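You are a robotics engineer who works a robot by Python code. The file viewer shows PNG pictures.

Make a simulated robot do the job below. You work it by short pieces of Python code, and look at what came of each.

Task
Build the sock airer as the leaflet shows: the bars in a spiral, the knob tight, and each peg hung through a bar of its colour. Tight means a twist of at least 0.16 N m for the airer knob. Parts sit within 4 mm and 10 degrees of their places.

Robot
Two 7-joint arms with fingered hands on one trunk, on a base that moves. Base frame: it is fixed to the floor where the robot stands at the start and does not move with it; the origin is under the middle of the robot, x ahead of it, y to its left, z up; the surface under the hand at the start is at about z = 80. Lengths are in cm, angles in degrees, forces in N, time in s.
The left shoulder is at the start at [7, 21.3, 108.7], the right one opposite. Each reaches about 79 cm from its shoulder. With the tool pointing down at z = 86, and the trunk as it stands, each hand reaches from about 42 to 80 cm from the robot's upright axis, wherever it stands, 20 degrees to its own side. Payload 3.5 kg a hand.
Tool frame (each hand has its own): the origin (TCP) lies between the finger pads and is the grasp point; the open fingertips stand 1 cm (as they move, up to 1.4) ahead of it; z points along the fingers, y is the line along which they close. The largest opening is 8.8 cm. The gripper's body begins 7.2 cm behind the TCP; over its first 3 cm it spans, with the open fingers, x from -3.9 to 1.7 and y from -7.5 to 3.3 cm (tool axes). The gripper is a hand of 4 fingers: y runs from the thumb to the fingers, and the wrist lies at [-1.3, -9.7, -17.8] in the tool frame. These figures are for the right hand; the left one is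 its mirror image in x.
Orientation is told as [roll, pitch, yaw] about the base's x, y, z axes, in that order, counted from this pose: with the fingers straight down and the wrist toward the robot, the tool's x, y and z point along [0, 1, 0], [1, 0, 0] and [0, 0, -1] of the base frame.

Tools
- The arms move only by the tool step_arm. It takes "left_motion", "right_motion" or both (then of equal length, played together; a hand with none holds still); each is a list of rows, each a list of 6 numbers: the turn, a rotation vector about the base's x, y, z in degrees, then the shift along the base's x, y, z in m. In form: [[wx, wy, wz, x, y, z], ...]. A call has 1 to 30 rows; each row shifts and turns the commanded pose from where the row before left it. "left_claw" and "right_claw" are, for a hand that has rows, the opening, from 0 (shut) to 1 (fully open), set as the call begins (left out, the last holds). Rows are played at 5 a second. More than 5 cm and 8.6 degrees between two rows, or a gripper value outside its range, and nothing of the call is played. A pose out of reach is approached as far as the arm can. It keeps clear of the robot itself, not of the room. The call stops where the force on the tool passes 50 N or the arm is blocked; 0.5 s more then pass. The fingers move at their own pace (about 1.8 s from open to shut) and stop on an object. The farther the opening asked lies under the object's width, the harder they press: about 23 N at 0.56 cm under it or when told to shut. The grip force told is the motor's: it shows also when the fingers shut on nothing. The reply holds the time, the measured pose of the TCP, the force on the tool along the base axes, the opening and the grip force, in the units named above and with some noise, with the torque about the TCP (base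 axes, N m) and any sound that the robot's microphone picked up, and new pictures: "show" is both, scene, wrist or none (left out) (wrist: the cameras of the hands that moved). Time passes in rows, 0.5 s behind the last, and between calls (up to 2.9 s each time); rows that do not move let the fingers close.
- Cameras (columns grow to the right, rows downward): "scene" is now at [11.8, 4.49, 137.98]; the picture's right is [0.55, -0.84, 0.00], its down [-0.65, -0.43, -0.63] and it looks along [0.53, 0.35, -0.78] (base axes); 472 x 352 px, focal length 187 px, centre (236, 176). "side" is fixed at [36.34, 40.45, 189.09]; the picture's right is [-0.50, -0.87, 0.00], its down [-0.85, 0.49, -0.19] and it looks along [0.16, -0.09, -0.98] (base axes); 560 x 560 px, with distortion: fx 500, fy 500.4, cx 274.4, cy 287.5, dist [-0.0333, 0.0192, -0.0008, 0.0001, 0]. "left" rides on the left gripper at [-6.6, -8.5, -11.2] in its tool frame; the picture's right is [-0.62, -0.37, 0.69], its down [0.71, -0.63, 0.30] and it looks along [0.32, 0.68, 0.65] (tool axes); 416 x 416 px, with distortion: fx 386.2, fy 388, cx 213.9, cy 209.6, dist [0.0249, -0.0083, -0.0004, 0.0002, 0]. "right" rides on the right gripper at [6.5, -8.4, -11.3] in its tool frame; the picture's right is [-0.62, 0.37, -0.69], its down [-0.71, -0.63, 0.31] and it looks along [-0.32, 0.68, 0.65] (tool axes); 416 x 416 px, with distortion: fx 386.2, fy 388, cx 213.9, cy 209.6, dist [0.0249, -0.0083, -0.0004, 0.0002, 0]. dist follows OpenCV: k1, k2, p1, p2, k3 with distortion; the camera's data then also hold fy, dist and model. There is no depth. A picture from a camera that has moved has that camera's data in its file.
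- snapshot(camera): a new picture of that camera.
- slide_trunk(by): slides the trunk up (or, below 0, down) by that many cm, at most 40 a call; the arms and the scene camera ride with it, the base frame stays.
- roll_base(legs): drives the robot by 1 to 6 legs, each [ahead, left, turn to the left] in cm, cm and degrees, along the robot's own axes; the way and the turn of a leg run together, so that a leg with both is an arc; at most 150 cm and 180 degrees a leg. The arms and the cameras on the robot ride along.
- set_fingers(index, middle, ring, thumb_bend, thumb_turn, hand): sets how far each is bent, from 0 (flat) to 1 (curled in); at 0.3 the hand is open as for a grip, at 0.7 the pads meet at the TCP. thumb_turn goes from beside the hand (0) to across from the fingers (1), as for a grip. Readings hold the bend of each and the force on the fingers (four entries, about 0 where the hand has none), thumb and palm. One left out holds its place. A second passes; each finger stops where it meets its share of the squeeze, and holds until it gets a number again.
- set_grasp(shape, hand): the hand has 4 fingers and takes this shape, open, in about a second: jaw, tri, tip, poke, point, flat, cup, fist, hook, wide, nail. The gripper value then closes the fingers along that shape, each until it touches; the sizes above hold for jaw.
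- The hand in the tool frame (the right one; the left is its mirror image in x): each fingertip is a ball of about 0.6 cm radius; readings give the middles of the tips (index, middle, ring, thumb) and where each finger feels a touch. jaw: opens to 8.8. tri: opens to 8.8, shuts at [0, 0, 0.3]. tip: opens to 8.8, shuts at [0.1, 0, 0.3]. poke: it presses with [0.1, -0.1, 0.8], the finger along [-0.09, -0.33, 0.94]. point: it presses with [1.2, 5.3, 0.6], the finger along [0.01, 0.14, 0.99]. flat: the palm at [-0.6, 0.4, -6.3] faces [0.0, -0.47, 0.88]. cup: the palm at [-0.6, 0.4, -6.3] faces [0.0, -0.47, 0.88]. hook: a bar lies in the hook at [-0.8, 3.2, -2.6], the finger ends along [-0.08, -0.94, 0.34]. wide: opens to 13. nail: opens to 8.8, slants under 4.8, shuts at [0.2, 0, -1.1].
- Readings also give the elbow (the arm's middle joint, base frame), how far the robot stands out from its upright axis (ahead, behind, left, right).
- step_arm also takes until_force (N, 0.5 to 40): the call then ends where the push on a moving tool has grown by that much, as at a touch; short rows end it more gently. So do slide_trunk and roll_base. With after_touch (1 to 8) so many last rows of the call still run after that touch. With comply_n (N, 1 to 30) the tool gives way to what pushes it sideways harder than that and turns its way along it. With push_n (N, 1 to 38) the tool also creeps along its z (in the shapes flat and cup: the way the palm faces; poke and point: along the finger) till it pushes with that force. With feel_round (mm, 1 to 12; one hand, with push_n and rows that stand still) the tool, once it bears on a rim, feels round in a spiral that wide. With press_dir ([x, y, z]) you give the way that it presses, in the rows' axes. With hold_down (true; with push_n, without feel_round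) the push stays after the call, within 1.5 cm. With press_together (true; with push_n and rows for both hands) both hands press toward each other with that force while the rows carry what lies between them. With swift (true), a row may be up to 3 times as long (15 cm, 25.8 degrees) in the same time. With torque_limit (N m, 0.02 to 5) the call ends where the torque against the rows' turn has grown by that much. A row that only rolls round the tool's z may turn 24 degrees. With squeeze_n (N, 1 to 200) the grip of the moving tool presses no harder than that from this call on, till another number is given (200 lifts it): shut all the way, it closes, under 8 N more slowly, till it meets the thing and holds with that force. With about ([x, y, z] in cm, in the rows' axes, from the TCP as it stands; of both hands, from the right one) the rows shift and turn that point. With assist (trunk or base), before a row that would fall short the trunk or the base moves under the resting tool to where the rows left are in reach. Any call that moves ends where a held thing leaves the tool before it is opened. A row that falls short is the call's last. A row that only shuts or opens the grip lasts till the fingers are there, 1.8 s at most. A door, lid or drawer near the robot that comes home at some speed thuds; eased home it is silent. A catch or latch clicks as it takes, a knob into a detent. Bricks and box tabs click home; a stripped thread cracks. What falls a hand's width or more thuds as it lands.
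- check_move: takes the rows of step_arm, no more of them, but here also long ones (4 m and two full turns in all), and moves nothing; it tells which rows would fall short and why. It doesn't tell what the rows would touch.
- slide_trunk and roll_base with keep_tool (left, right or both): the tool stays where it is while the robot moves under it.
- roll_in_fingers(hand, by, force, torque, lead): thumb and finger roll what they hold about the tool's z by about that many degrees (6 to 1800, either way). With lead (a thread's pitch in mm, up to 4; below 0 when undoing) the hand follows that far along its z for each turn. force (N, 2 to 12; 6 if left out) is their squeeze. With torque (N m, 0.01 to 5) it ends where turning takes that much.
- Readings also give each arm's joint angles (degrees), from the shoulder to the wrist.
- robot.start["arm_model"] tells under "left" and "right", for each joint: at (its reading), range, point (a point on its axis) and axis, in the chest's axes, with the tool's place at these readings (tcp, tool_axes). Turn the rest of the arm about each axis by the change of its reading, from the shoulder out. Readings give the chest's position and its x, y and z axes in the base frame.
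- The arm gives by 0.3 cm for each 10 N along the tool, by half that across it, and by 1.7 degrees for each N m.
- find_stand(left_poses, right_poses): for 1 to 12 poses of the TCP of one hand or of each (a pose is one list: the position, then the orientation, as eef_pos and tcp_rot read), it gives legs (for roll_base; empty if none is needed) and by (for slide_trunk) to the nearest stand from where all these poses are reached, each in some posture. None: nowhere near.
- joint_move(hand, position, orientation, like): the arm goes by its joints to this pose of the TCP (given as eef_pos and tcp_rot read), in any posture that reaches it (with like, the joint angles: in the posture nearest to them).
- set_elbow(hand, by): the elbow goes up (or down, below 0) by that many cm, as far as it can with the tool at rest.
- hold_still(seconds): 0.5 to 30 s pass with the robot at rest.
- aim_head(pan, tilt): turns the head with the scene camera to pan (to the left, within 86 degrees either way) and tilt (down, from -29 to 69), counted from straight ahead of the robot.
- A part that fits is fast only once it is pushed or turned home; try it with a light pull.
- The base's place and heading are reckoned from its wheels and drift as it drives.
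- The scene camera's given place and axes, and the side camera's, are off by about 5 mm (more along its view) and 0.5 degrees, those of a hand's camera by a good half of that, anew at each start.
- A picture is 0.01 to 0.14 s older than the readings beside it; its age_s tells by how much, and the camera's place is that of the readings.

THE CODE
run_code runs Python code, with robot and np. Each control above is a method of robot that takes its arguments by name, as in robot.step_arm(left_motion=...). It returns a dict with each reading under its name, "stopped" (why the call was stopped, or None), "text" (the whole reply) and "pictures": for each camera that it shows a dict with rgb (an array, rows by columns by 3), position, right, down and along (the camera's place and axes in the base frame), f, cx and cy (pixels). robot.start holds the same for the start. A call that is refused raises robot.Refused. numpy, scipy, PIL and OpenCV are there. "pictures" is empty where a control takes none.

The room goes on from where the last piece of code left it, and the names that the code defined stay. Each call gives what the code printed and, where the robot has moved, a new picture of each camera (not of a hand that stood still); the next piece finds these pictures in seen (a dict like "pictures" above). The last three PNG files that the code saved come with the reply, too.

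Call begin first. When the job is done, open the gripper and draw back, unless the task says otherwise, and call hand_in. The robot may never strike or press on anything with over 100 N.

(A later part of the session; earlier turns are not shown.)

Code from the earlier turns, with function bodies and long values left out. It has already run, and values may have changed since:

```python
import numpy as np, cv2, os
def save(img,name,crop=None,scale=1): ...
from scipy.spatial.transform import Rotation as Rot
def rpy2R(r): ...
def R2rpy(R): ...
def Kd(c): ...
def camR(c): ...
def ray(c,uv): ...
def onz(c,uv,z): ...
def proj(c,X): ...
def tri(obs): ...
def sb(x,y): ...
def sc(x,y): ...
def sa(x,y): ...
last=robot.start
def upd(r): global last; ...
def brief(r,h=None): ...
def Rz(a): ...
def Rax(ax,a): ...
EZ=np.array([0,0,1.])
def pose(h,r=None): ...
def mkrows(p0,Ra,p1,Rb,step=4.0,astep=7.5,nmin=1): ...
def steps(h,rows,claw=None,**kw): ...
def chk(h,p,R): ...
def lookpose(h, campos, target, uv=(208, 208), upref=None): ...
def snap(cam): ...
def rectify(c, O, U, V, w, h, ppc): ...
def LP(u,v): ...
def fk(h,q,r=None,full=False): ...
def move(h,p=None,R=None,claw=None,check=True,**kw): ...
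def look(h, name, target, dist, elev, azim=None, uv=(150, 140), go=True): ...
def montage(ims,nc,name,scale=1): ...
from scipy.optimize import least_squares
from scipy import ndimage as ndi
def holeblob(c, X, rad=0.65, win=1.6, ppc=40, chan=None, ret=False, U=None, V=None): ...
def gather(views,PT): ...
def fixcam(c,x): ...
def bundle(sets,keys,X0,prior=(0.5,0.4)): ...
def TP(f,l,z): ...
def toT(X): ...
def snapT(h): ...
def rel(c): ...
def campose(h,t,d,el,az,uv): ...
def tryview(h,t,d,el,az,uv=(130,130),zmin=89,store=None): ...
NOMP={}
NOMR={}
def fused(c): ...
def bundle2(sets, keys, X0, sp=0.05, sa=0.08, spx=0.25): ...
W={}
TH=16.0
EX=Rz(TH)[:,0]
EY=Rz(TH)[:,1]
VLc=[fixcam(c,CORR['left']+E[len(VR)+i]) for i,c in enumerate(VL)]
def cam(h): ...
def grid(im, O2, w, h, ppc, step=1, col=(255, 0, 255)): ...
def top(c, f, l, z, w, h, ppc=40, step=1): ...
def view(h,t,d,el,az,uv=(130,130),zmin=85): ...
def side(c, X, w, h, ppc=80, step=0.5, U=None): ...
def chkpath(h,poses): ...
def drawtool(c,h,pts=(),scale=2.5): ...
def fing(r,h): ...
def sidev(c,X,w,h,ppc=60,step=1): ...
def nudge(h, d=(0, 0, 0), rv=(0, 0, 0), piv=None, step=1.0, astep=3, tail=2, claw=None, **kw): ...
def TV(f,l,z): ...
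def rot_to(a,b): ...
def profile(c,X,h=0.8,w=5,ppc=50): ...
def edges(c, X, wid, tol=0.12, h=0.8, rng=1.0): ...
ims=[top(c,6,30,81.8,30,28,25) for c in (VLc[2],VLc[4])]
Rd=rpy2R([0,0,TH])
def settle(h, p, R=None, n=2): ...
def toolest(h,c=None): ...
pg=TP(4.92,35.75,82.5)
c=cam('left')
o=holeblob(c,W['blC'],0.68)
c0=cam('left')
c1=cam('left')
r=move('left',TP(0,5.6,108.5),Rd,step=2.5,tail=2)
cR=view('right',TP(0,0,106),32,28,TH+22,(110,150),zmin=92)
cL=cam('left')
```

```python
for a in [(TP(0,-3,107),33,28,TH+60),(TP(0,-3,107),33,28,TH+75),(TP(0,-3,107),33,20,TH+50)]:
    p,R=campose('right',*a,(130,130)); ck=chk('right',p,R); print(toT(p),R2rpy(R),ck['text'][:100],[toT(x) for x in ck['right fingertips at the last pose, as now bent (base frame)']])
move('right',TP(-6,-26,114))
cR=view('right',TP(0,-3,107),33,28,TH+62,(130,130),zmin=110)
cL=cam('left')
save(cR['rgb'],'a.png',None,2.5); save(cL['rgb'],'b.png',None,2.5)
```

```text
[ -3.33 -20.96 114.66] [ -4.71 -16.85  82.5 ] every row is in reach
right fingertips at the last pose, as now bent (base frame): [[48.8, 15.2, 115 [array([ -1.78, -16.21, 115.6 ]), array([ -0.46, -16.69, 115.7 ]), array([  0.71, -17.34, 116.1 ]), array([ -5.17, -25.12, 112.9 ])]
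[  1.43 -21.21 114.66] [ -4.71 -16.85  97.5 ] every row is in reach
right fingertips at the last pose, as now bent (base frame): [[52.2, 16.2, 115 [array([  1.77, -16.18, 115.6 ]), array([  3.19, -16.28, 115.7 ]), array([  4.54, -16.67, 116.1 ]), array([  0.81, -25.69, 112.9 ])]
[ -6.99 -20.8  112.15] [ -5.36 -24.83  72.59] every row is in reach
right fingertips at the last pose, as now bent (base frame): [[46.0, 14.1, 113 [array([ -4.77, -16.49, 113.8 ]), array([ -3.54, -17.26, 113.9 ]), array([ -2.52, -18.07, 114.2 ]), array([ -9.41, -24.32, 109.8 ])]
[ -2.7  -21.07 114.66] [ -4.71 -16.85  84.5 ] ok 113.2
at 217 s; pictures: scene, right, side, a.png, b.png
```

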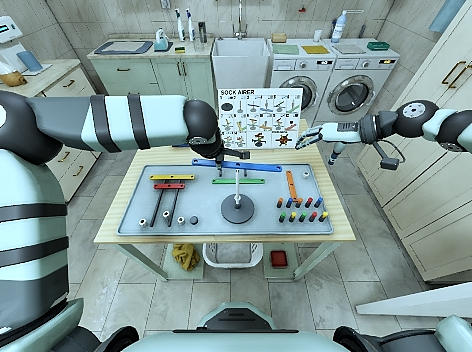

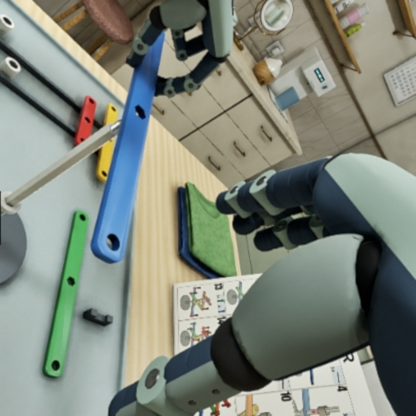

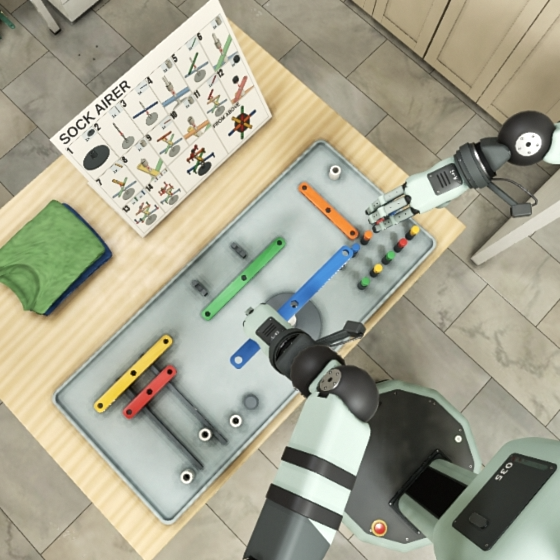

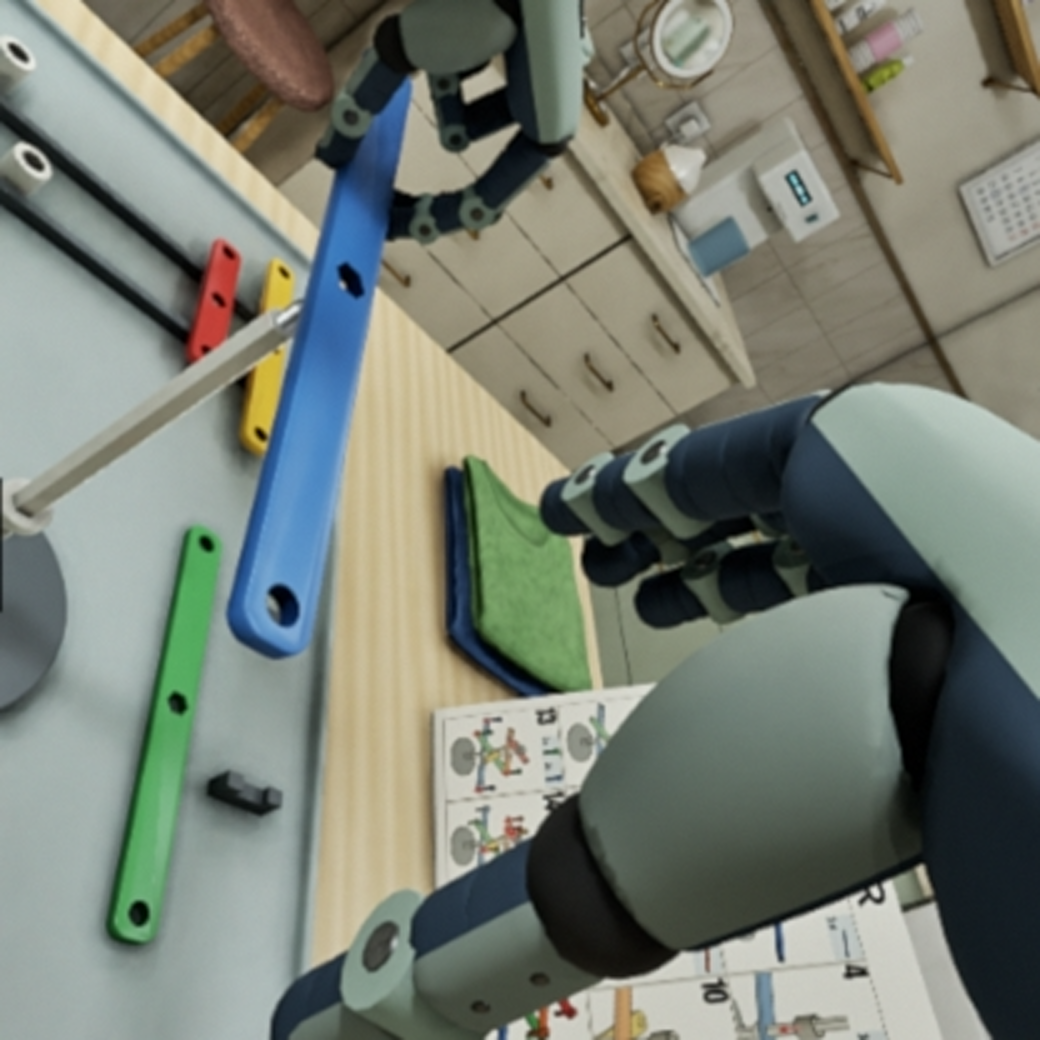

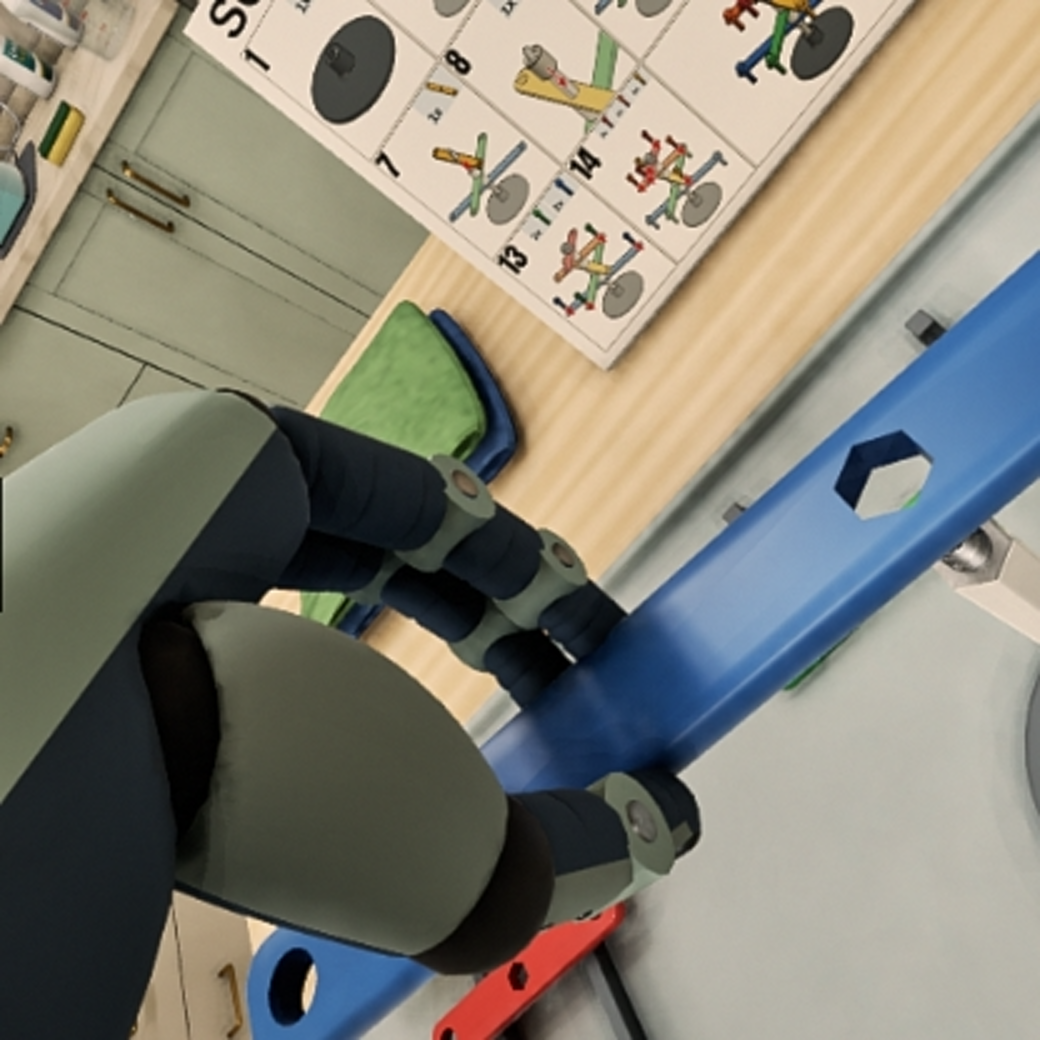

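```python
def p25(x,y): return ((x+.5)/2.5-.5,(y+.5)/2.5-.5)
def onplane(c,uv,X,N):
    o,v=ray(c,uv); return o+v*((np.array(X)-o)@N)/(v@N)
def rim(c,X,U,V,kind,r0=None,ppc=60,dbg=None,rng=0.28,its=3):
    # top rim of a hole in the plane (X,U,V); kind 'hex' (flats facing U) or 'round'. gives centre, size, turn, rms
    X=np.array(X,float); r0=r0 or (0.62 if kind=='hex' else 0.6); ang=0.; size=r0
    th=np.radians(np.arange(0,360,7.5)+3.75)
    def rad(t,s,a):
        if kind!='hex': return s+0*t
        return s/np.cos((t-a+np.pi/6)%(np.pi/3)-np.pi/6)
    for it in range(its):
        im=rectify(c,X,U,V,2.6,2.6,ppc).astype(np.float32); n=im.shape[0]; pts=[]
        rg=rng if it==0 else 0.16
        for t in th:
            rr=rad(t,size,ang)+np.arange(rg,-rg,-0.5/ppc)
            xs=n/2-.5+rr*np.cos(t)*ppc; ys=n/2-.5-rr*np.sin(t)*ppc
            pr=np.stack([ndi.map_coordinates(im[...,k],[ys,xs],order=1) for k in range(3)],1)
            g=np.linalg.norm(ndi.gaussian_filter1d(pr,2,axis=0,order=1,mode='nearest'),axis=1)
            pk=[i for i in range(2,len(g)-2) if g[i]>=g[i-1] and g[i]>g[i+1] and g[i]>0.4*g.max() and g[i]>0.6]
            if pk: pts.append((rr[pk[0]]*np.cos(t),rr[pk[0]]*np.sin(t)))
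        pts=np.array(pts)
        if len(pts)<15: return None
        def res(v):
            d=pts-v[:2]; t=np.arctan2(d[:,1],d[:,0]); return np.r_[np.hypot(*d.T)-rad(t,v[2],v[3]),(v[2]-r0)*0.5,v[3]*0.02]
        s=least_squares(res,[0,0,size,ang],loss='cauchy',f_scale=0.025)
        size,ang=s.x[2:]; X=X+U*s.x[0]+V*s.x[1]
    if dbg is not None:
        im=im.astype(np.uint8).copy()
        for a,b in pts: cv2.circle(im,(int(n/2+a*ppc),int(n/2-b*ppc)),1,(255,255,0),-1)
        t=np.radians(np.arange(0,361,5)); rr=rad(t,size,ang)
        cv2.polylines(im,[np.c_[n/2+(s.x[0]+rr*np.cos(t))*ppc,n/2-(s.x[1]+rr*np.sin(t))*ppc].astype(np.int32)],True,(255,0,255),1); dbg.append(im)
    return X,size,np.degrees(ang),np.median(np.abs(s.fun[:-2]))
def onsphere(c,uv,C,L,near):
    o,v=ray(c,uv); b=(C-o)@v; d2=L*L-(np.linalg.norm(C-o)**2-b*b); d=np.sqrt(max(d2,0))
    return min([o+v*(b-d),o+v*(b+d)],key=lambda X:np.linalg.norm(X-near))
C,e=tri([(cL,p25(884,475)),(cR,p25(349,280))]); print(toT(C),e)
Rr=onsphere(cR,p25(283,606),C,13,C-EY*13); Ll=onsphere(cL,p25(292,987),C,13,C+EY*13); print(toT(Rr),toT(Ll))
a=(Ll-Rr)/np.linalg.norm(Ll-Rr); V=np.cross(a,EZ);V/=np.linalg.norm(V)
dbg=[]
for c,X,k in [(cL,C,'hex'),(cR,C,'hex'),(cL,Ll,'round'),(cR,Rr,'round')]:
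    o=rim(c,X,-a,V,k,dbg=dbg); print(toT(o[0]),o[1:])
montage(dbg,4,'a.png',2)
montage([sidev(c,TP(0,0,103.5),5,10,90,.5) for c in (cL,cR)],2,'b.png')
```

```text
[  0.07  -0.15 107.54] [0.01 0.01]
[  0.2  -13.03 105.79] [  0.04  12.73 109.31]
[  0.1   -0.14 107.55] (np.float64(0.6238001513519205), np.float64(-0.18368521919733471), np.float64(0.002340774914300403))
[  0.14  -0.09 107.55] (np.float64(0.6231793574948473), np.float64(-3.366901403980638), np.float64(0.03430721246421087))
[  0.06  12.73 109.31] (np.float64(0.6074076495782433), np.float64(0.0), np.float64(0.004193764654869203))
[  0.17 -13.02 105.79] (np.float64(0.5925759305191247), np.float64(0.0), np.float64(0.011743325837094087))
at 217 s; pictures: a.png, b.png
```

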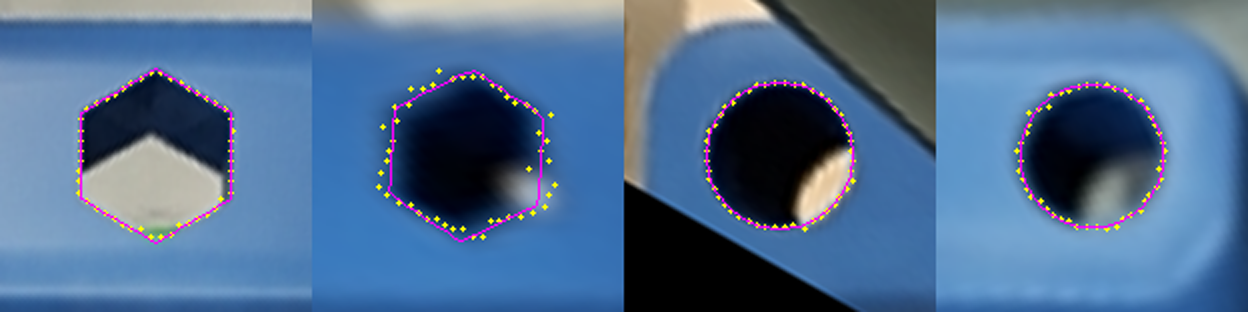

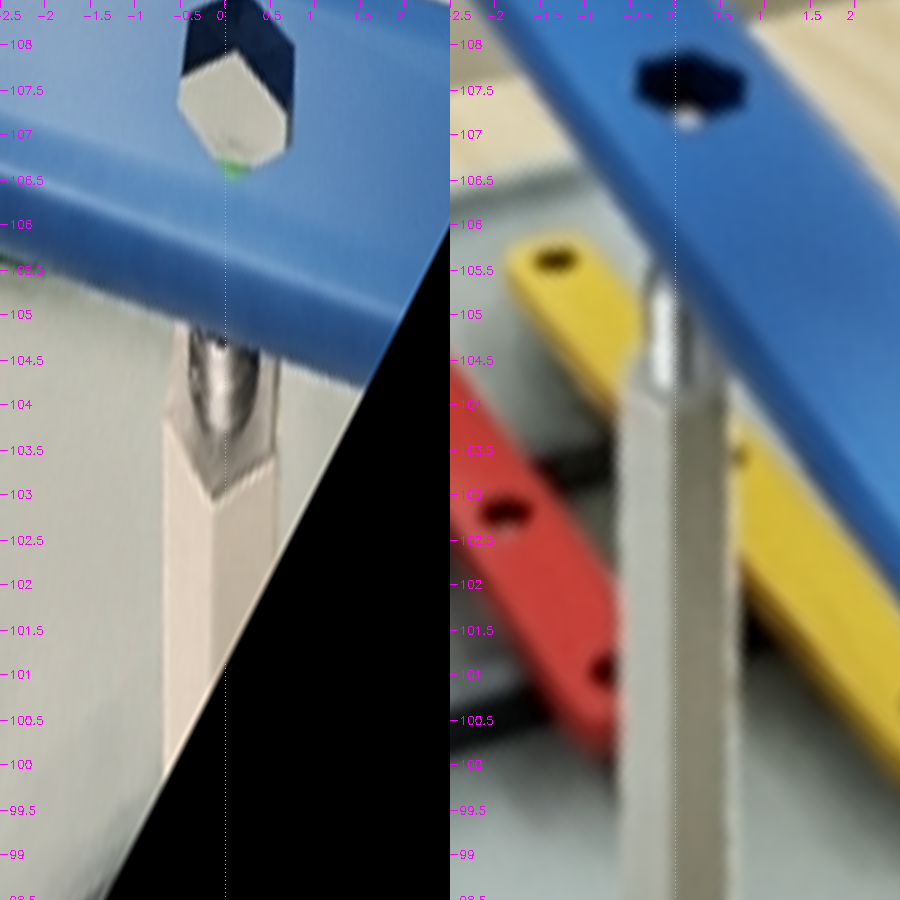

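```python
def findhole(c,X,U,V,kind,search=0.7,ppc=25):
    w=2*(search+0.9); im=rectify(c,X,U,V,w,w,ppc).astype(np.float32); n=im.shape[0]
    gx=np.stack([ndi.gaussian_filter(im[...,k],1,order=(0,1)) for k in range(3)],-1); gy=np.stack([ndi.gaussian_filter(im[...,k],1,order=(1,0)) for k in range(3)],-1)
    t=np.radians(np.arange(0,360,10)+5); rr=0.62/np.cos((t+np.pi/6)%(np.pi/3)-np.pi/6) if kind=='hex' else 0.6+0*t
    m=int(search*ppc); sc=np.zeros((2*m+1,2*m+1)); c0=n//2
    for tt,q in zip(t,rr):
        g=np.sqrt(np.linalg.norm(gx*np.cos(tt)-gy*np.sin(tt),axis=2)); i=c0-int(round(q*np.sin(tt)*ppc)); j=c0+int(round(q*np.cos(tt)*ppc))
        sc+=g[i-m:i+m+1,j-m:j+m+1]
    i,j=np.unravel_index(sc.argmax(),sc.shape)
    return np.array(X)+U*(j-m)/ppc-V*(i-m)/ppc
def inview(c,X,m=14):
    Y=(np.array(X)-c['position'])@camR(c)
    if Y[2]<3: return False
    u=proj(c,X); return m<u[0]<416-m and m<u[1]<416-m
def axes(a):
    V=np.cross(a,EZ);V/=np.linalg.norm(V); return -a,V
def barfit(obs,C,a,L):
    # obs: (cam, s, uv, weight); hole at C+s*L*a
    U,V=axes(a); N=np.cross(U,V)
    def un(v):
        b=a+V*v[3]+N*v[4]; return C+v[:3],b/np.linalg.norm(b)
    def res(v):
        C2,a2=un(v); return np.r_[np.concatenate([(proj(c,C2+s*L*a2)-uv)*w for c,s,uv,w in obs]),v[:3]*0.2,v[3:]*3]
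    s=least_squares(res,np.zeros(5)); return un(s.x)+(np.abs(s.fun[:-5]).max(),)
BAR={}
def barpose(h,other=None,use=((0,0),(0,1),(1,0),(1,-1)),verbose=True):
    # BAR holds C,a in the tool frame, a pointing from the middle hole to the hand's side
    cs=[cam(h),cam(other) if other else None]; p,R=toolest(h,fused(snapT(h))); L=BAR['L']
    C=p+R@BAR['C']; a=R@BAR['a']; obs=[]; dbg=[]
    for ci,s in use:
        c=cs[ci]
        if c is None: continue
        U,V=axes(a); X=C+s*L*a; kind='hex' if s==0 else 'round'
        if not inview(c,X): continue
        X=findhole(c,X,U,V,kind,0.7 if s==0 else 0.9); o=rim(c,X,U,V,kind,dbg=dbg)
        if o is None or o[3]>0.05 or abs(o[1]-0.61)>0.06: print('reject',ci,s,None if o is None else o[1:]); continue
        obs.append((c,s,proj(c,o[0]),1.0 if ci==0 else 0.6))
        if ci==0 and s==0:
            piv=p+R@BAR['piv']; a0=a; C=o[0]; b=piv-C; a=b/np.linalg.norm(b); hexang=o[2]; size=o[1]
        else: C,a,e=barfit(obs,C,a,L)
    C,a,e=barfit(obs,C,a,L)
    BAR['C']=R.T@(C-p); BAR['a']=R.T@a; BAR['piv']=BAR['C']+BAR['a']*np.linalg.norm(BAR['C'][:2]); BAR['dbg']=dbg; BAR['cs']=cs
    if verbose: print('t',last['clock'],'C',toT(C),'tilt %.2f'%np.degrees(np.arcsin(a[2])),'head %.2f'%(np.degrees(np.arctan2(a[1],a[0]))-TH-90),'n',len(obs),'e %.2f'%e,'in tool',BAR['C'],BAR['a'])
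    return C,a
p,R=toolest('left'); BAR.update(L=13.0,C=R.T@(C-p),a=R.T@a); BAR['piv']=BAR['C']+BAR['a']*5.6
C,a=barpose('left','right')
r=nudge('left',(0,0,0),rot_to(a,EY),piv=C,claw=0,squeeze_n=24); fing(r,'left')
C,a=barpose('left','right')
for i in range(3):
    upd(robot.hold_still(seconds=1)); C,a=barpose('left','right')
fing(last,'left')
montage(BAR['dbg'],4,'a.png',2)
```

```text
t 217.1 C [  0.1   -0.14 107.54] tilt 7.75 head 0.16 n 4 e 0.20 in tool [-5.66  0.1   0.71] [ 0.99 -0.   -0.13]
tips [[-0.7, 1.53, 0.31], [0.83, 1.48, 0.33], [2.18, -0.3, -5.47], [-0.04, -1.49, 0.17]] ff [10.9, 9.6, 0.1, 0.1, 20.6, 0.0] gap 1.7 gf 23.3 {'left_touch': [[-0.69, 1.23, 0.36], [0.73, 1.17, 0.35], None, [0.0, -1.21, 0.2]]}
t 218.3 C [  0.26  -0.06 107.63] tilt -0.74 head 2.09 n 4 e 0.42 in tool [-5.69  0.31  0.7 ] [ 0.99 -0.04 -0.12]
t 219.3 C [  0.34   0.09 107.63] tilt -0.70 head 2.11 n 4 e 0.25 in tool [-5.69  0.31  0.7 ] [ 0.99 -0.04 -0.12]
t 220.3 C [  0.29   0.1  107.63] tilt -0.68 head 1.55 n 4 e 0.22 in tool [-5.68  0.26  0.7 ] [ 0.99 -0.03 -0.12]
t 221.3 C [  0.29   0.1  107.63] tilt -0.69 head 1.56 n 4 e 0.24 in tool [-5.68  0.27  0.7 ] [ 0.99 -0.03 -0.12]
tips [[-0.7, 1.53, 0.31], [0.83, 1.48, 0.33], [2.18, -0.3, -5.47], [-0.04, -1.49, 0.17]] ff [11.0, 10.5, 0.0, 0.0, 21.4, 0.0] gap 1.68 gf 22.8 {'left_touch': [[-0.69, 1.16, 0.25], [0.79, 1.25, 0.29], None, [-0.03, -1.16, 0.25]]}
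at 221 s; pictures: scene, left, side, a.png
```

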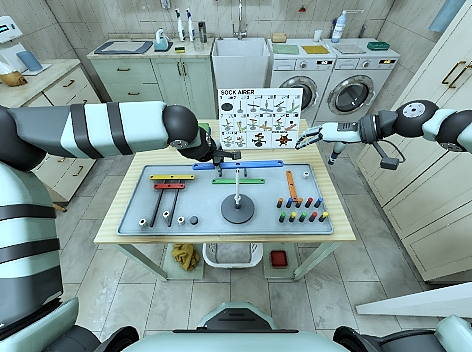

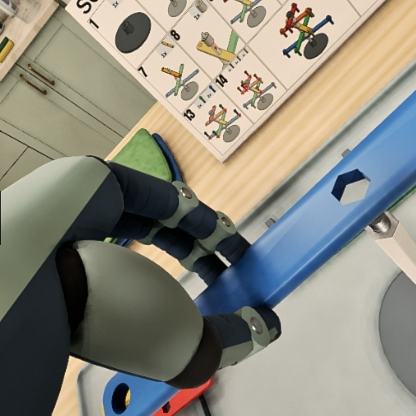

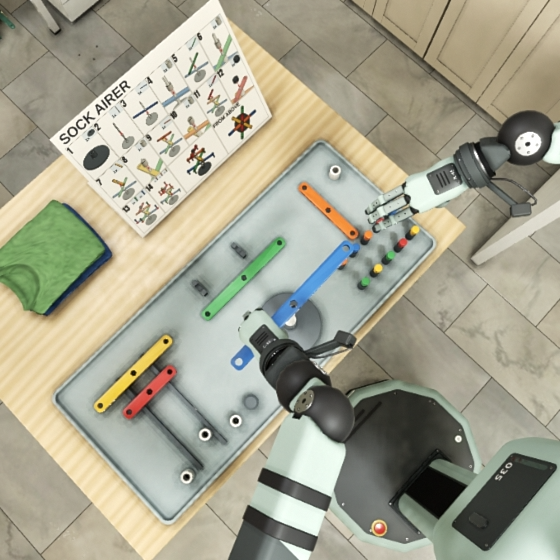

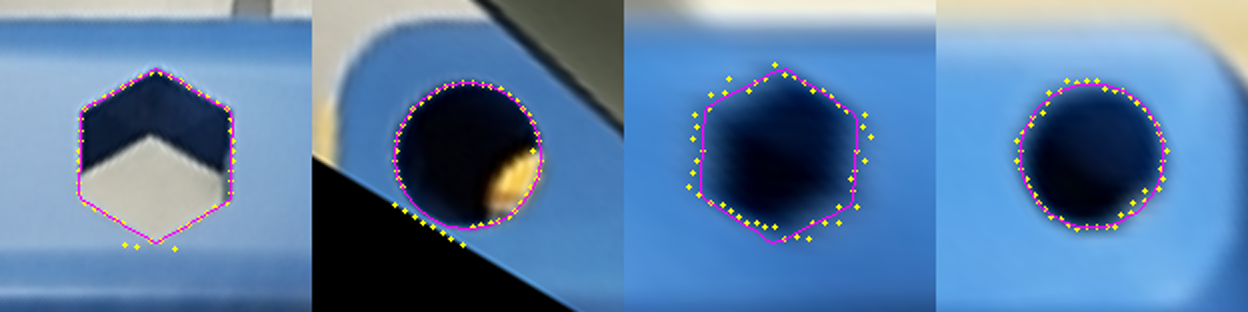

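```python
ROD=np.array([0.,0.]); RODYAW=0.
def rodaxis(cs,zs,verbose=True):
    A=[];b=[]
    for c,z in zip(cs,zs):
        if c is None: continue
        X=TP(ROD[0],ROD[1],z); x,im,U=profile(c,X)
        w=2*0.69*max(abs(U@(Rz(RODYAW+k*60)@EX)) for k in range(3))
        m,ww,s=edges(c,X,w,0.06,1.0,0.35)
        if verbose: print('  rod',round(m,3),round(ww,2),round(w,2),round(s,1))
        A.append([U@EX,U@EY]); b.append(m)
    A=np.array(A+[[.1,0],[0,.1]]); b=np.r_[b,0,0]
    return ROD+np.linalg.lstsq(A,b,rcond=None)[0]
def alignbar(h,other,adir,z,zs=(102,101),n=3,tol=0.05):
    for i in range(n):
        C,a=barpose(h,other); ax=rodaxis(BAR['cs'],zs); rv=rot_to(a,adir); d=TP(ax[0],ax[1],z)-C
        print('  axis',ax,'d',[round(d@k,2) for k in (EX,EY,EZ)],'rv',rv)
        if np.linalg.norm(d[:2])<tol and abs(d[2])<0.15 and np.linalg.norm(rv)<0.8: return True
        if np.linalg.norm(rv)<0.5: rv=rv*0
        nudge(h,d,rv,piv=C,step=0.7,astep=2)
    return False
ok=alignbar('left','right',EY,106.7,n=4); print(ok)
montage([sidev(c,TP(0,0,103.5),5,10,90,.5) for c in (cam('left'),cam('right'))],2,'b.png')
```

```text
t 221.3 C [  0.29   0.09 107.63] tilt -0.69 head 1.55 n 4 e 0.23 in tool [-5.68  0.26  0.7 ] [ 0.99 -0.03 -0.12]
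  rod -0.01 1.32 1.26 7.0
  rod 0.09 1.28 1.24 20.9
  axis [ 0.1 -0. ] d [np.float64(-0.19), np.float64(-0.1), np.float64(-0.93)] rv [ 0.66  0.19 -1.55]
t 222.3 C [  0.07  -0.19 106.74] tilt -0.47 head -0.27 n 4 e 0.18 in tool [-5.68  0.2   0.6 ] [ 0.99 -0.02 -0.11]
  rod 0.03 1.24 1.25 4.9
  rod 0.09 1.28 1.24 20.1
  axis [ 0.08 -0.04] d [np.float64(0.01), np.float64(0.15), np.float64(-0.04)] rv [0.46 0.13 0.27]
reject 1 0 (np.float64(0.643610124943999), np.float64(2.8717290794781993), np.float64(0.05461209501261627))
t 223.0 C [ -0.05  -0.05 106.62] tilt 0.27 head -0.18 n 3 e 0.75 in tool [-5.68  0.22  0.61] [ 0.99 -0.03 -0.11]
  rod 0.03 1.24 1.25 3.6
  rod 0.09 1.28 1.24 21.6
  axis [ 0.08 -0.04] d [np.float64(0.13), np.float64(0.01), np.float64(0.08)] rv [-0.26 -0.07  0.18]
t 223.7 C [  0.19   0.08 106.74] tilt 0.53 head 0.02 n 4 e 0.30 in tool [-5.68  0.25  0.68] [ 0.99 -0.03 -0.12]
  rod -0.05 1.24 1.26 4.5
  rod 0.09 1.28 1.24 22.6
  axis [0.12 0.04] d [np.float64(-0.08), np.float64(-0.04), np.float64(-0.04)] rv [-0.51 -0.15 -0.02]
False
at 224 s; pictures: scene, left, side, b.png
```

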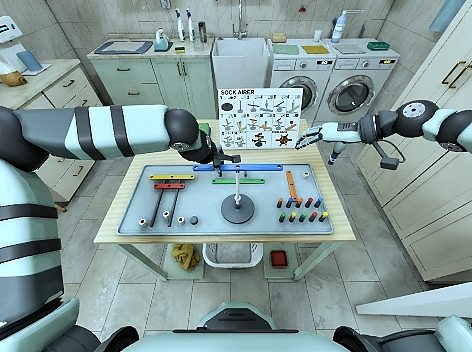

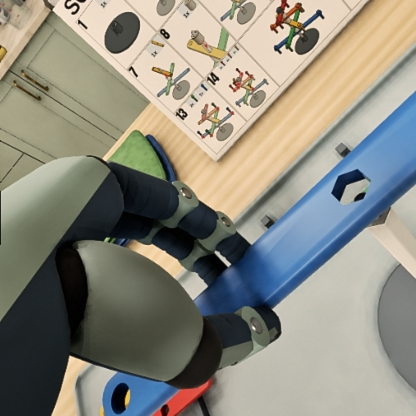

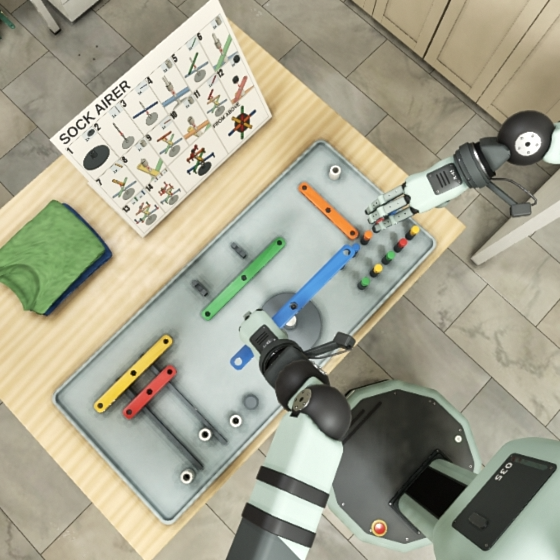

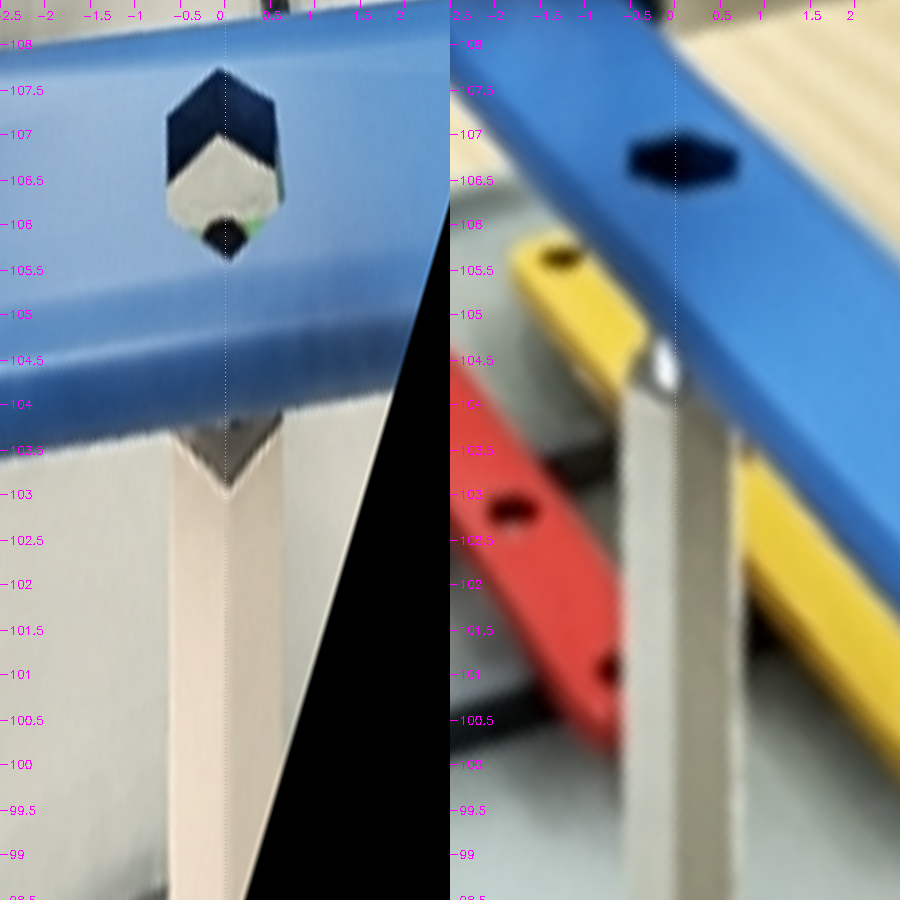

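```python
r=nudge('left',-EZ*3.0,step=0.1,until_force=1.5,tail=0); brief(r,'left'); fing(r,'left')
montage([sidev(c,TP(0,0,103.5),5,10,90,.5) for c in (cam('left'),cam('right'))],2,'b.png')
```

```text
left pos [44.38, 36.76, 103.63] rot [-7.1, -0.4, 14.4] F [-0.4, 0.2, -0.5] T [0.0, 0.03, 0.01] gap 1.66 gf 23.2 q [119.8, 22.7, 67.2, 108.1, 60.8, 14.0, -4.4]
tips [[-0.7, 1.53, 0.31], [0.68, 1.41, 0.28], [2.18, -0.3, -5.47], [-0.06, -1.61, 0.32]] ff [10.9, 11.1, 0.1, 0.0, 22.1, 0.1] gap 1.66 gf 23.2 {'left_touch': [[-0.69, 1.16, 0.29], [0.73, 1.23, 0.29], None, [-0.05, -1.18, 0.36]]}
at 231 s; pictures: scene, left, side, b.png
```

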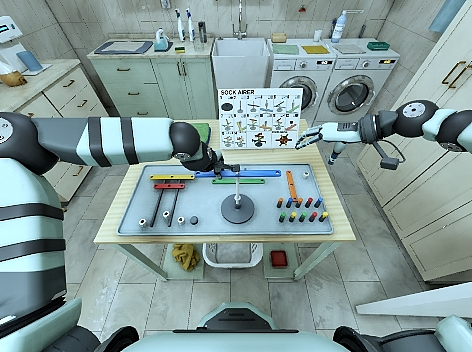

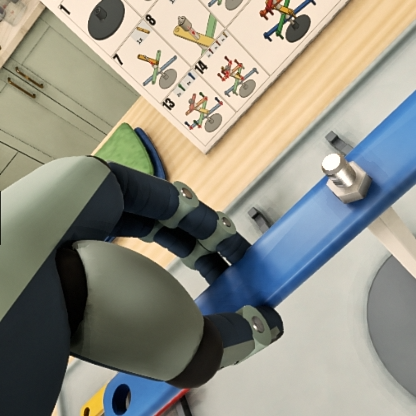

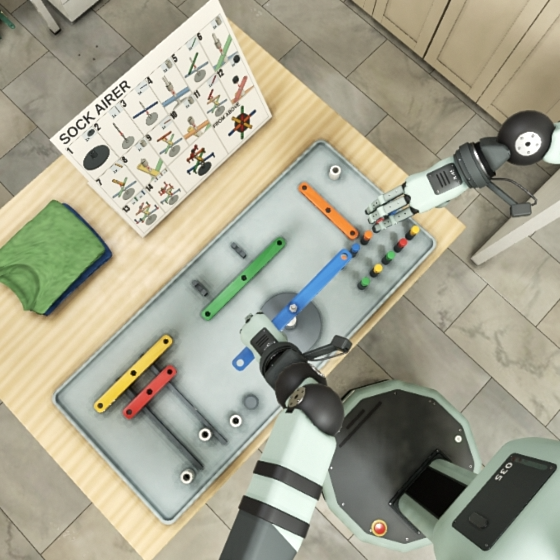

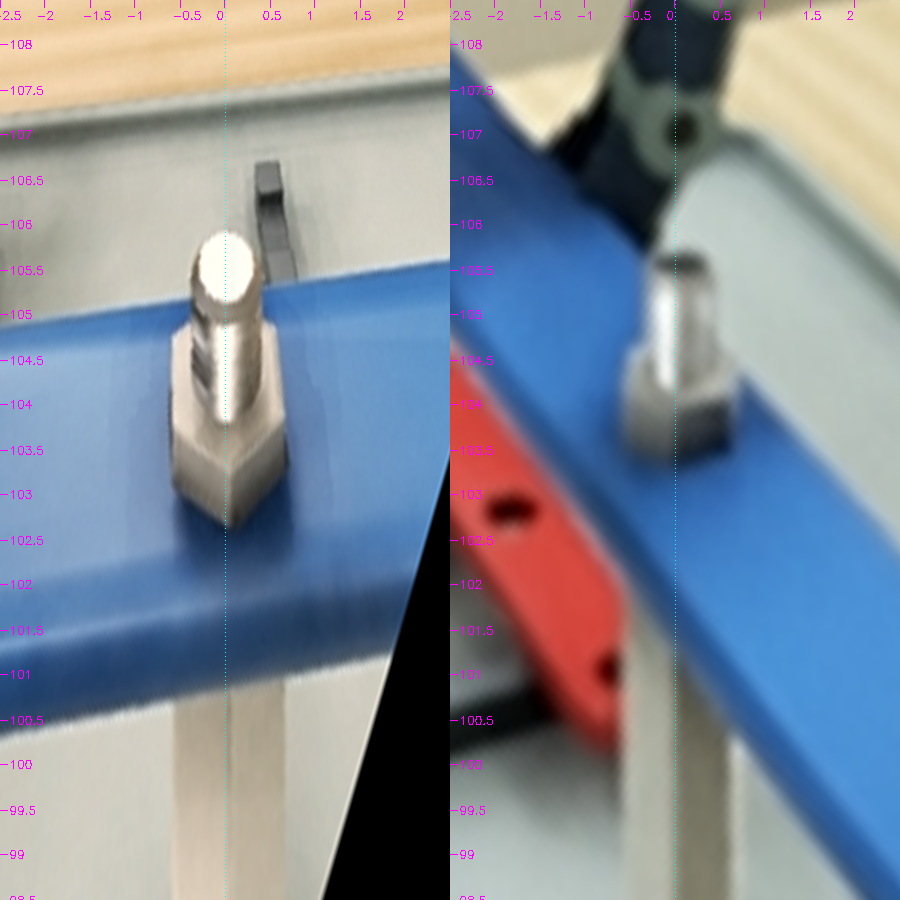

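```python
for dz in (4,4.5,4.5):
    r=nudge('left',-EZ*dz,step=0.3,until_force=3,tail=0); print(toT(r['left_eef_pos']),r['left_force'],r['left_ft_torque'],r['stopped'],r.get('heard'))
    if r['stopped']: break
else:
    r=nudge('left',-EZ*1.3,step=0.08,until_force=2.5,tail=0); print(toT(r['left_eef_pos']),r['left_force'],r['left_ft_torque'],r['stopped'],r.get('heard'))
cR=view('right',TP(0,-2,91),33,15,TH+45,(120,130),zmin=92)
save(side(cR,TP(0,0,91),30,12,40,1,U=-EY),'a.png')
```

```text
[  0.06   5.77 102.47] [0.6, -0.3, 1.8] [-0.02, -0.02, -0.03] stopped in row 7 (left hand): the force on the tool changed by as much as was asked; the commanded pose now lies on the row's line, as far along as the tool got None
[ -8.65 -19.52  94.8 ] [ -5.98 -30.95  67.03] ok 92.1
at 235 s; pictures: scene, right, left, side, a.png
```

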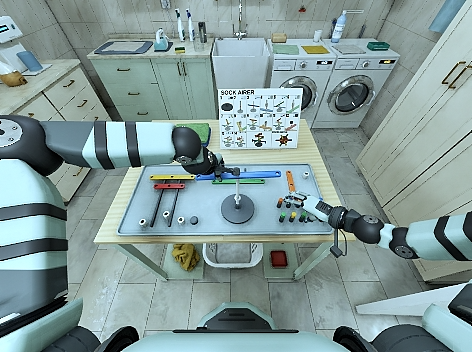

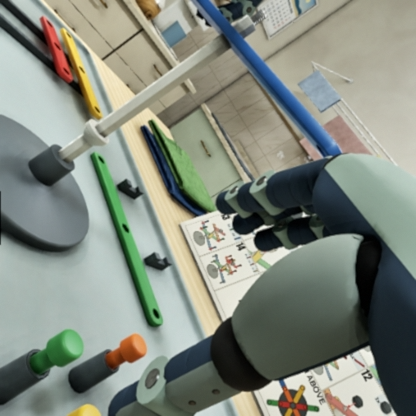

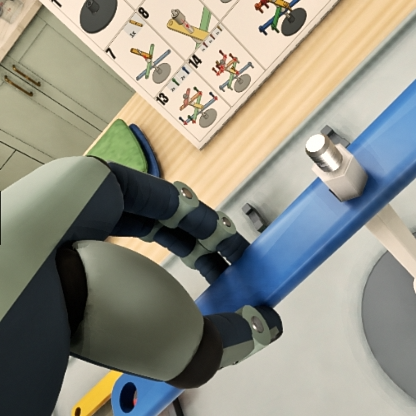

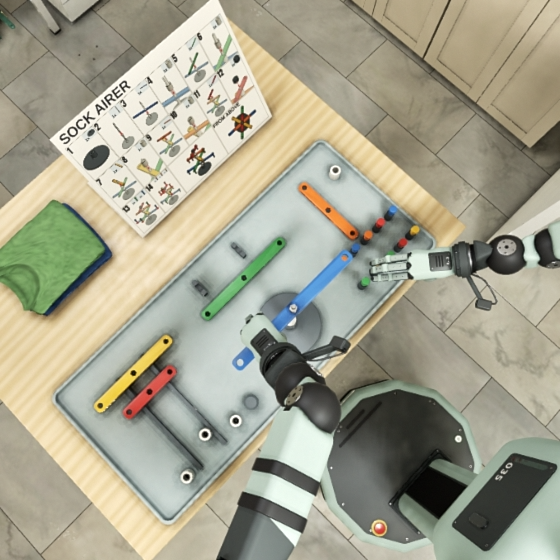

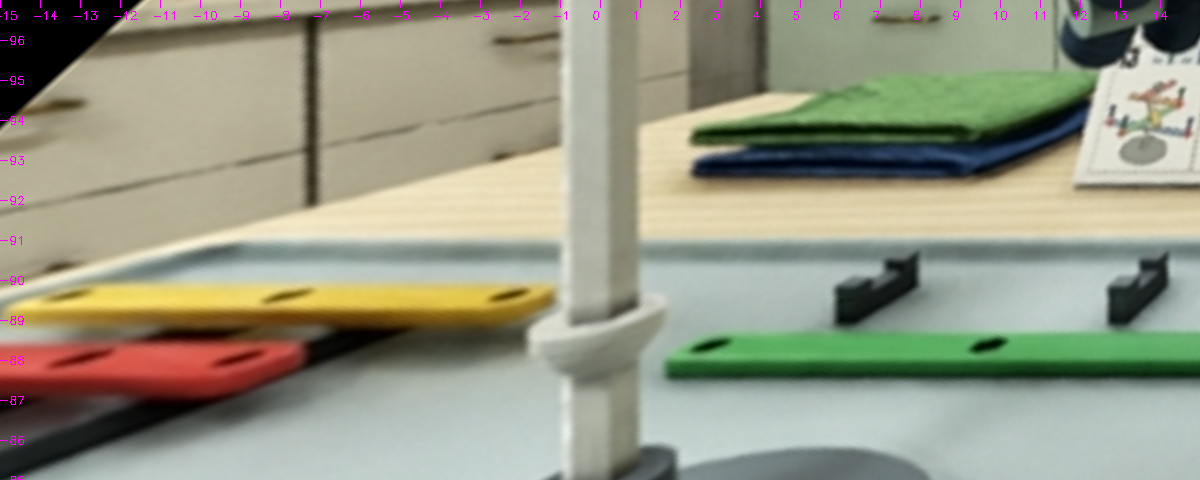

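```python
def bartilt(h,verbose=True):
    # from the end hole on the hand's side and the pinch point
    c=cam(h); p,R=toolest(h); piv=p+R@BAR['piv']; a=R@BAR['a']; d=BAR['L']-np.linalg.norm(BAR['piv']-BAR['C'])
    U,V=axes(a); X=findhole(c,piv+a*d,U,V,'round',0.8); dbg=[]; o=rim(c,X,U,V,'round',dbg=dbg)
    X=onsphere(c,proj(c,o[0]),piv,d,o[0]); a=(X-piv)/np.linalg.norm(X-piv); BAR['dbg']=dbg
    g=np.linalg.norm(BAR['piv']-BAR['C']); BAR['a']=R.T@a; BAR['C']=BAR['piv']-BAR['a']*g; C=p+R@BAR['C']
    if verbose: print('C',toT(C),'tilt %.2f'%np.degrees(np.arcsin(a[2])),'head %.2f'%(np.degrees(np.arctan2(a[1],a[0]))-TH-90),np.round(o[1:],3))
    return C,a
def FT(r,h): F=np.array(r.get(h+'_mean force',r[h+'_force'])); return np.array([F@EX,F@EY,F[2]])
r=upd(robot.hold_still(seconds=1)); print(FT(r,'left')); fing(r,'left')
C,a=bartilt('left')
c=cam('right'); montage([grid(rectify(c,TP(-1.1,-4,102.5),-EY,EZ,24,6,50),(4,102.5),24,6,50)],1,'a.png')
```

```text
[0.14 0.69 0.26]
tips [[-0.7, 1.53, 0.31], [0.68, 1.41, 0.28], [2.18, -0.3, -5.47], [-0.03, -1.47, 0.22]] ff [11.6, 10.9, 0.0, 0.0, 22.2, 0.0] gap 1.66 gf 23.0 {'left_touch': [[-0.77, 1.18, 0.29], [0.76, 1.24, 0.28], None, [-0.08, -1.15, 0.24]]}
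C [  0.04   0.04 102.77] tilt -3.64 head -0.56 [0.57 0.   0.01]
at 236 s; pictures: scene, side, a.png
```

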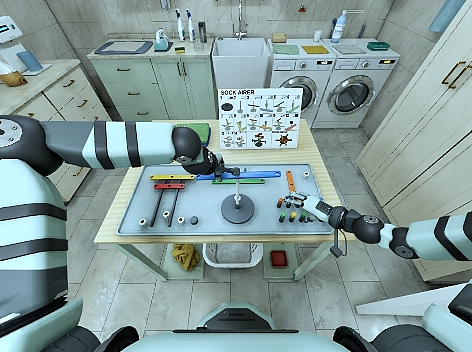

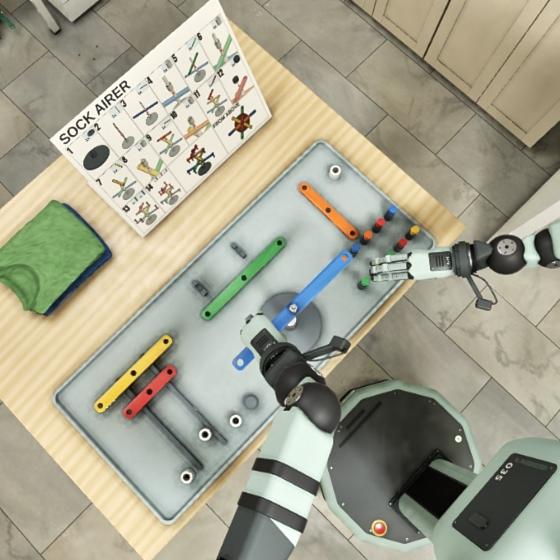

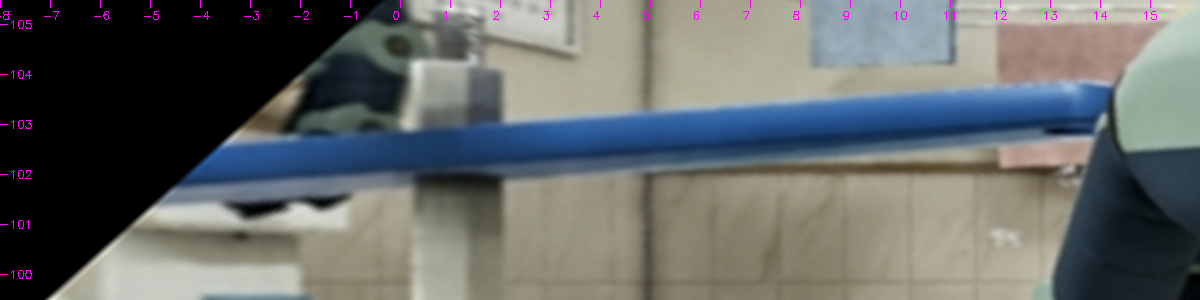

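```python
move('right',TP(-9,-24,97))
def slidebar(h,zend,maxit=14,dz=1.5,bias=1.0):
    for i in range(maxit):
        C,a=bartilt(h); t=np.degrees(np.arcsin(a[2]))
        ah=np.array([a[0],a[1],0]);ah/=np.linalg.norm(ah); tgt=ah*np.cos(np.radians(bias))+EZ*np.sin(np.radians(bias))
        if abs(t-bias)>1.0: r=nudge(h,(0,0,0),rot_to(a,tgt),piv=C-EZ*0.4,astep=1,tail=4)
        else: r=steps(h,[[0]*6]*4)
        F=FT(r,h); print('   F',F,'T',r[h+'_ft_torque'],'tcp',toT(r[h+'_eef_pos']))
        if C[2]-zend<0.25: return True
        lat=np.array([F[0],F[1]]); lat=np.sign(lat)*np.maximum(np.abs(lat)-0.4,0)*0.04; lat=np.clip(lat,-.08,.08)
        r=nudge(h,TV(lat[0],lat[1],-min(dz,C[2]-zend+0.1)),step=0.1,until_force=1.8,tail=0)
        if r['stopped']: print('   stop',r[h+'_force'],r.get('heard'))
    return False
slidebar('left',90.0,maxit=4)
```

```text
C [  0.08   0.05 102.75] tilt -3.38 head -0.23 [0.62 0.   0.01]
   F [ 0.17  1.03 -0.2 ] T [0.04, 0.0, 0.04] tcp [ -0.01   5.7  102.79]
   stop [0.4, 1.2, -0.4] None
C [  0.03   0.01 101.  ] tilt 3.26 head -0.16 [0.64 0.   0.01]
   F [ 0.11  0.95 -0.24] T [0.01, 0.03, 0.0] tcp [  0.     5.68 101.2 ]
C [ 0.07  0.03 99.65] tilt 1.59 head 0.15 [0.62 0.   0.01]
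   F [ 0.13  0.12 -0.27] T [0.04, 0.0, 0.01] tcp [-0.03  5.76 99.7 ]
C [ 0.05 -0.03 98.21] tilt 0.69 head -0.19 [0.6  0.   0.01]
   F [ 0.23  0.91 -0.31] T [0.01, 0.02, 0.0] tcp [ 0.    5.67 98.27]
at 256 s; pictures: scene, right, left, side
```

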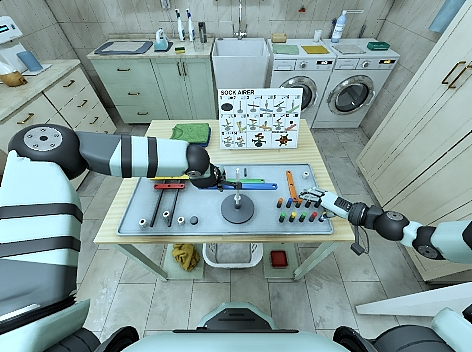

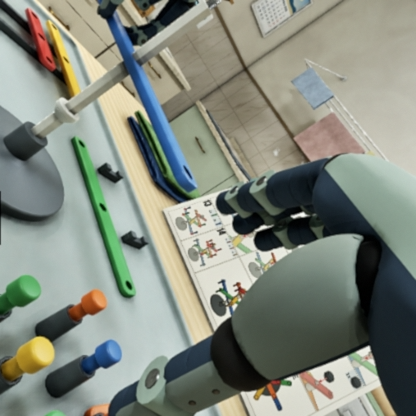

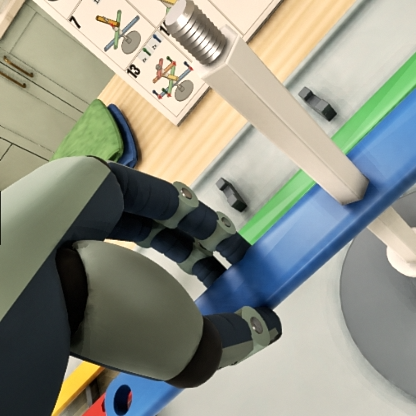

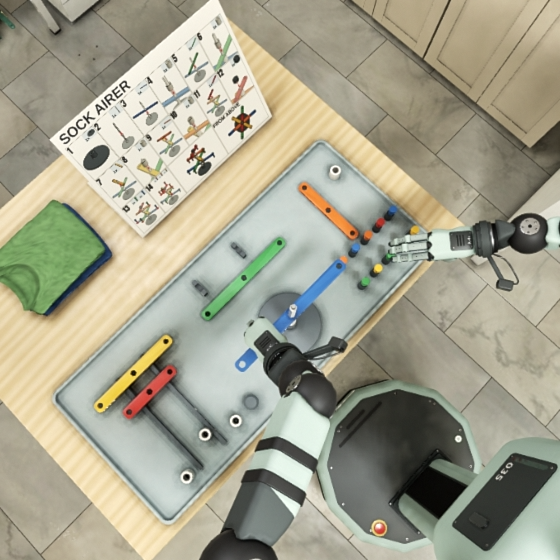

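```python
ok=slidebar('left',90.0,maxit=9); print(ok)
save(side(cam('right'),TP(0,0,91),30,12,40,1,U=-EY),'a.png')
```

```text
C [ 0.16 -0.06 96.73] tilt 1.41 head 0.62 [0.61 0.   0.01]
   F [-0.31  0.25 -0.38] T [0.03, 0.04, -0.01] tcp [-0.02  5.63 96.86]
C [ 0.1   0.01 95.03] tilt 2.45 head -0.69 [0.62 0.   0.01]
   F [ 0.61  0.54 -0.5 ] T [0.03, 0.0, 0.01] tcp [ 0.13  5.62 95.19]
   stop [0.3, 1.0, -1.0] None
C [ 0.05  0.02 94.5 ] tilt 1.66 head 0.06 [0.61 0.   0.01]
   F [-0.01  1.98 -0.59] T [0.02, 0.02, -0.01] tcp [-0.1   5.77 94.58]
   stop [0.6, 2.7, 0.6] None
C [ 0.07 -0.05 94.39] tilt -0.69 head 0.52 [0.57 0.   0.01]
   F [ 0.41  2.01 -0.05] T [-0.03, 0.0, 0.02] tcp [-0.    5.59 94.63]
   stop [0.7, 1.7, 0.1] None
C [ 0.09  0.02 93.79] tilt -2.61 head 0.19 [0.56 0.   0.02]
   F [ 2.64  1.31 -4.59] T [0.04, -0.08, 0.03] tcp [ 0.04  5.66 93.67]
   stop [0.1, 1.4, -0.6] None
C [ 0.04  0.02 93.03] tilt 4.92 head 0.03 [0.68 0.   0.01]
   F [ 0.58  1.86 -0.36] T [0.03, -0.01, 0.02] tcp [-0.05  5.59 93.15]
   stop [-0.3, 1.5, -1.0] None
C [ 0.1   0.08 92.02] tilt 3.86 head 0.37 [0.65 0.   0.01]
   F [ 0.02  1.4  -0.84] T [0.06, 0.01, -0.01] tcp [-0.2   5.75 92.2 ]
   stop [0.4, 1.9, 0.6] None
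C [ 0.14  0.08 92.07] tilt -4.20 head -0.31 [0.56 0.   0.02]
   F [ 0.7   1.88 -1.35] T [0.02, 0.01, -0.01] tcp [-0.07  5.62 92.07]
   stop [-1.1, 2.0, 0.0] None
C [ 0.07  0.03 91.1 ] tilt 3.41 head 0.35 [0.66 0.   0.01]
   F [-0.2   1.08 -0.49] T [0.01, 0.05, 0.02] tcp [ 0.1   5.64 91.13]
False
at 292 s; pictures: scene, left, side, a.png
```

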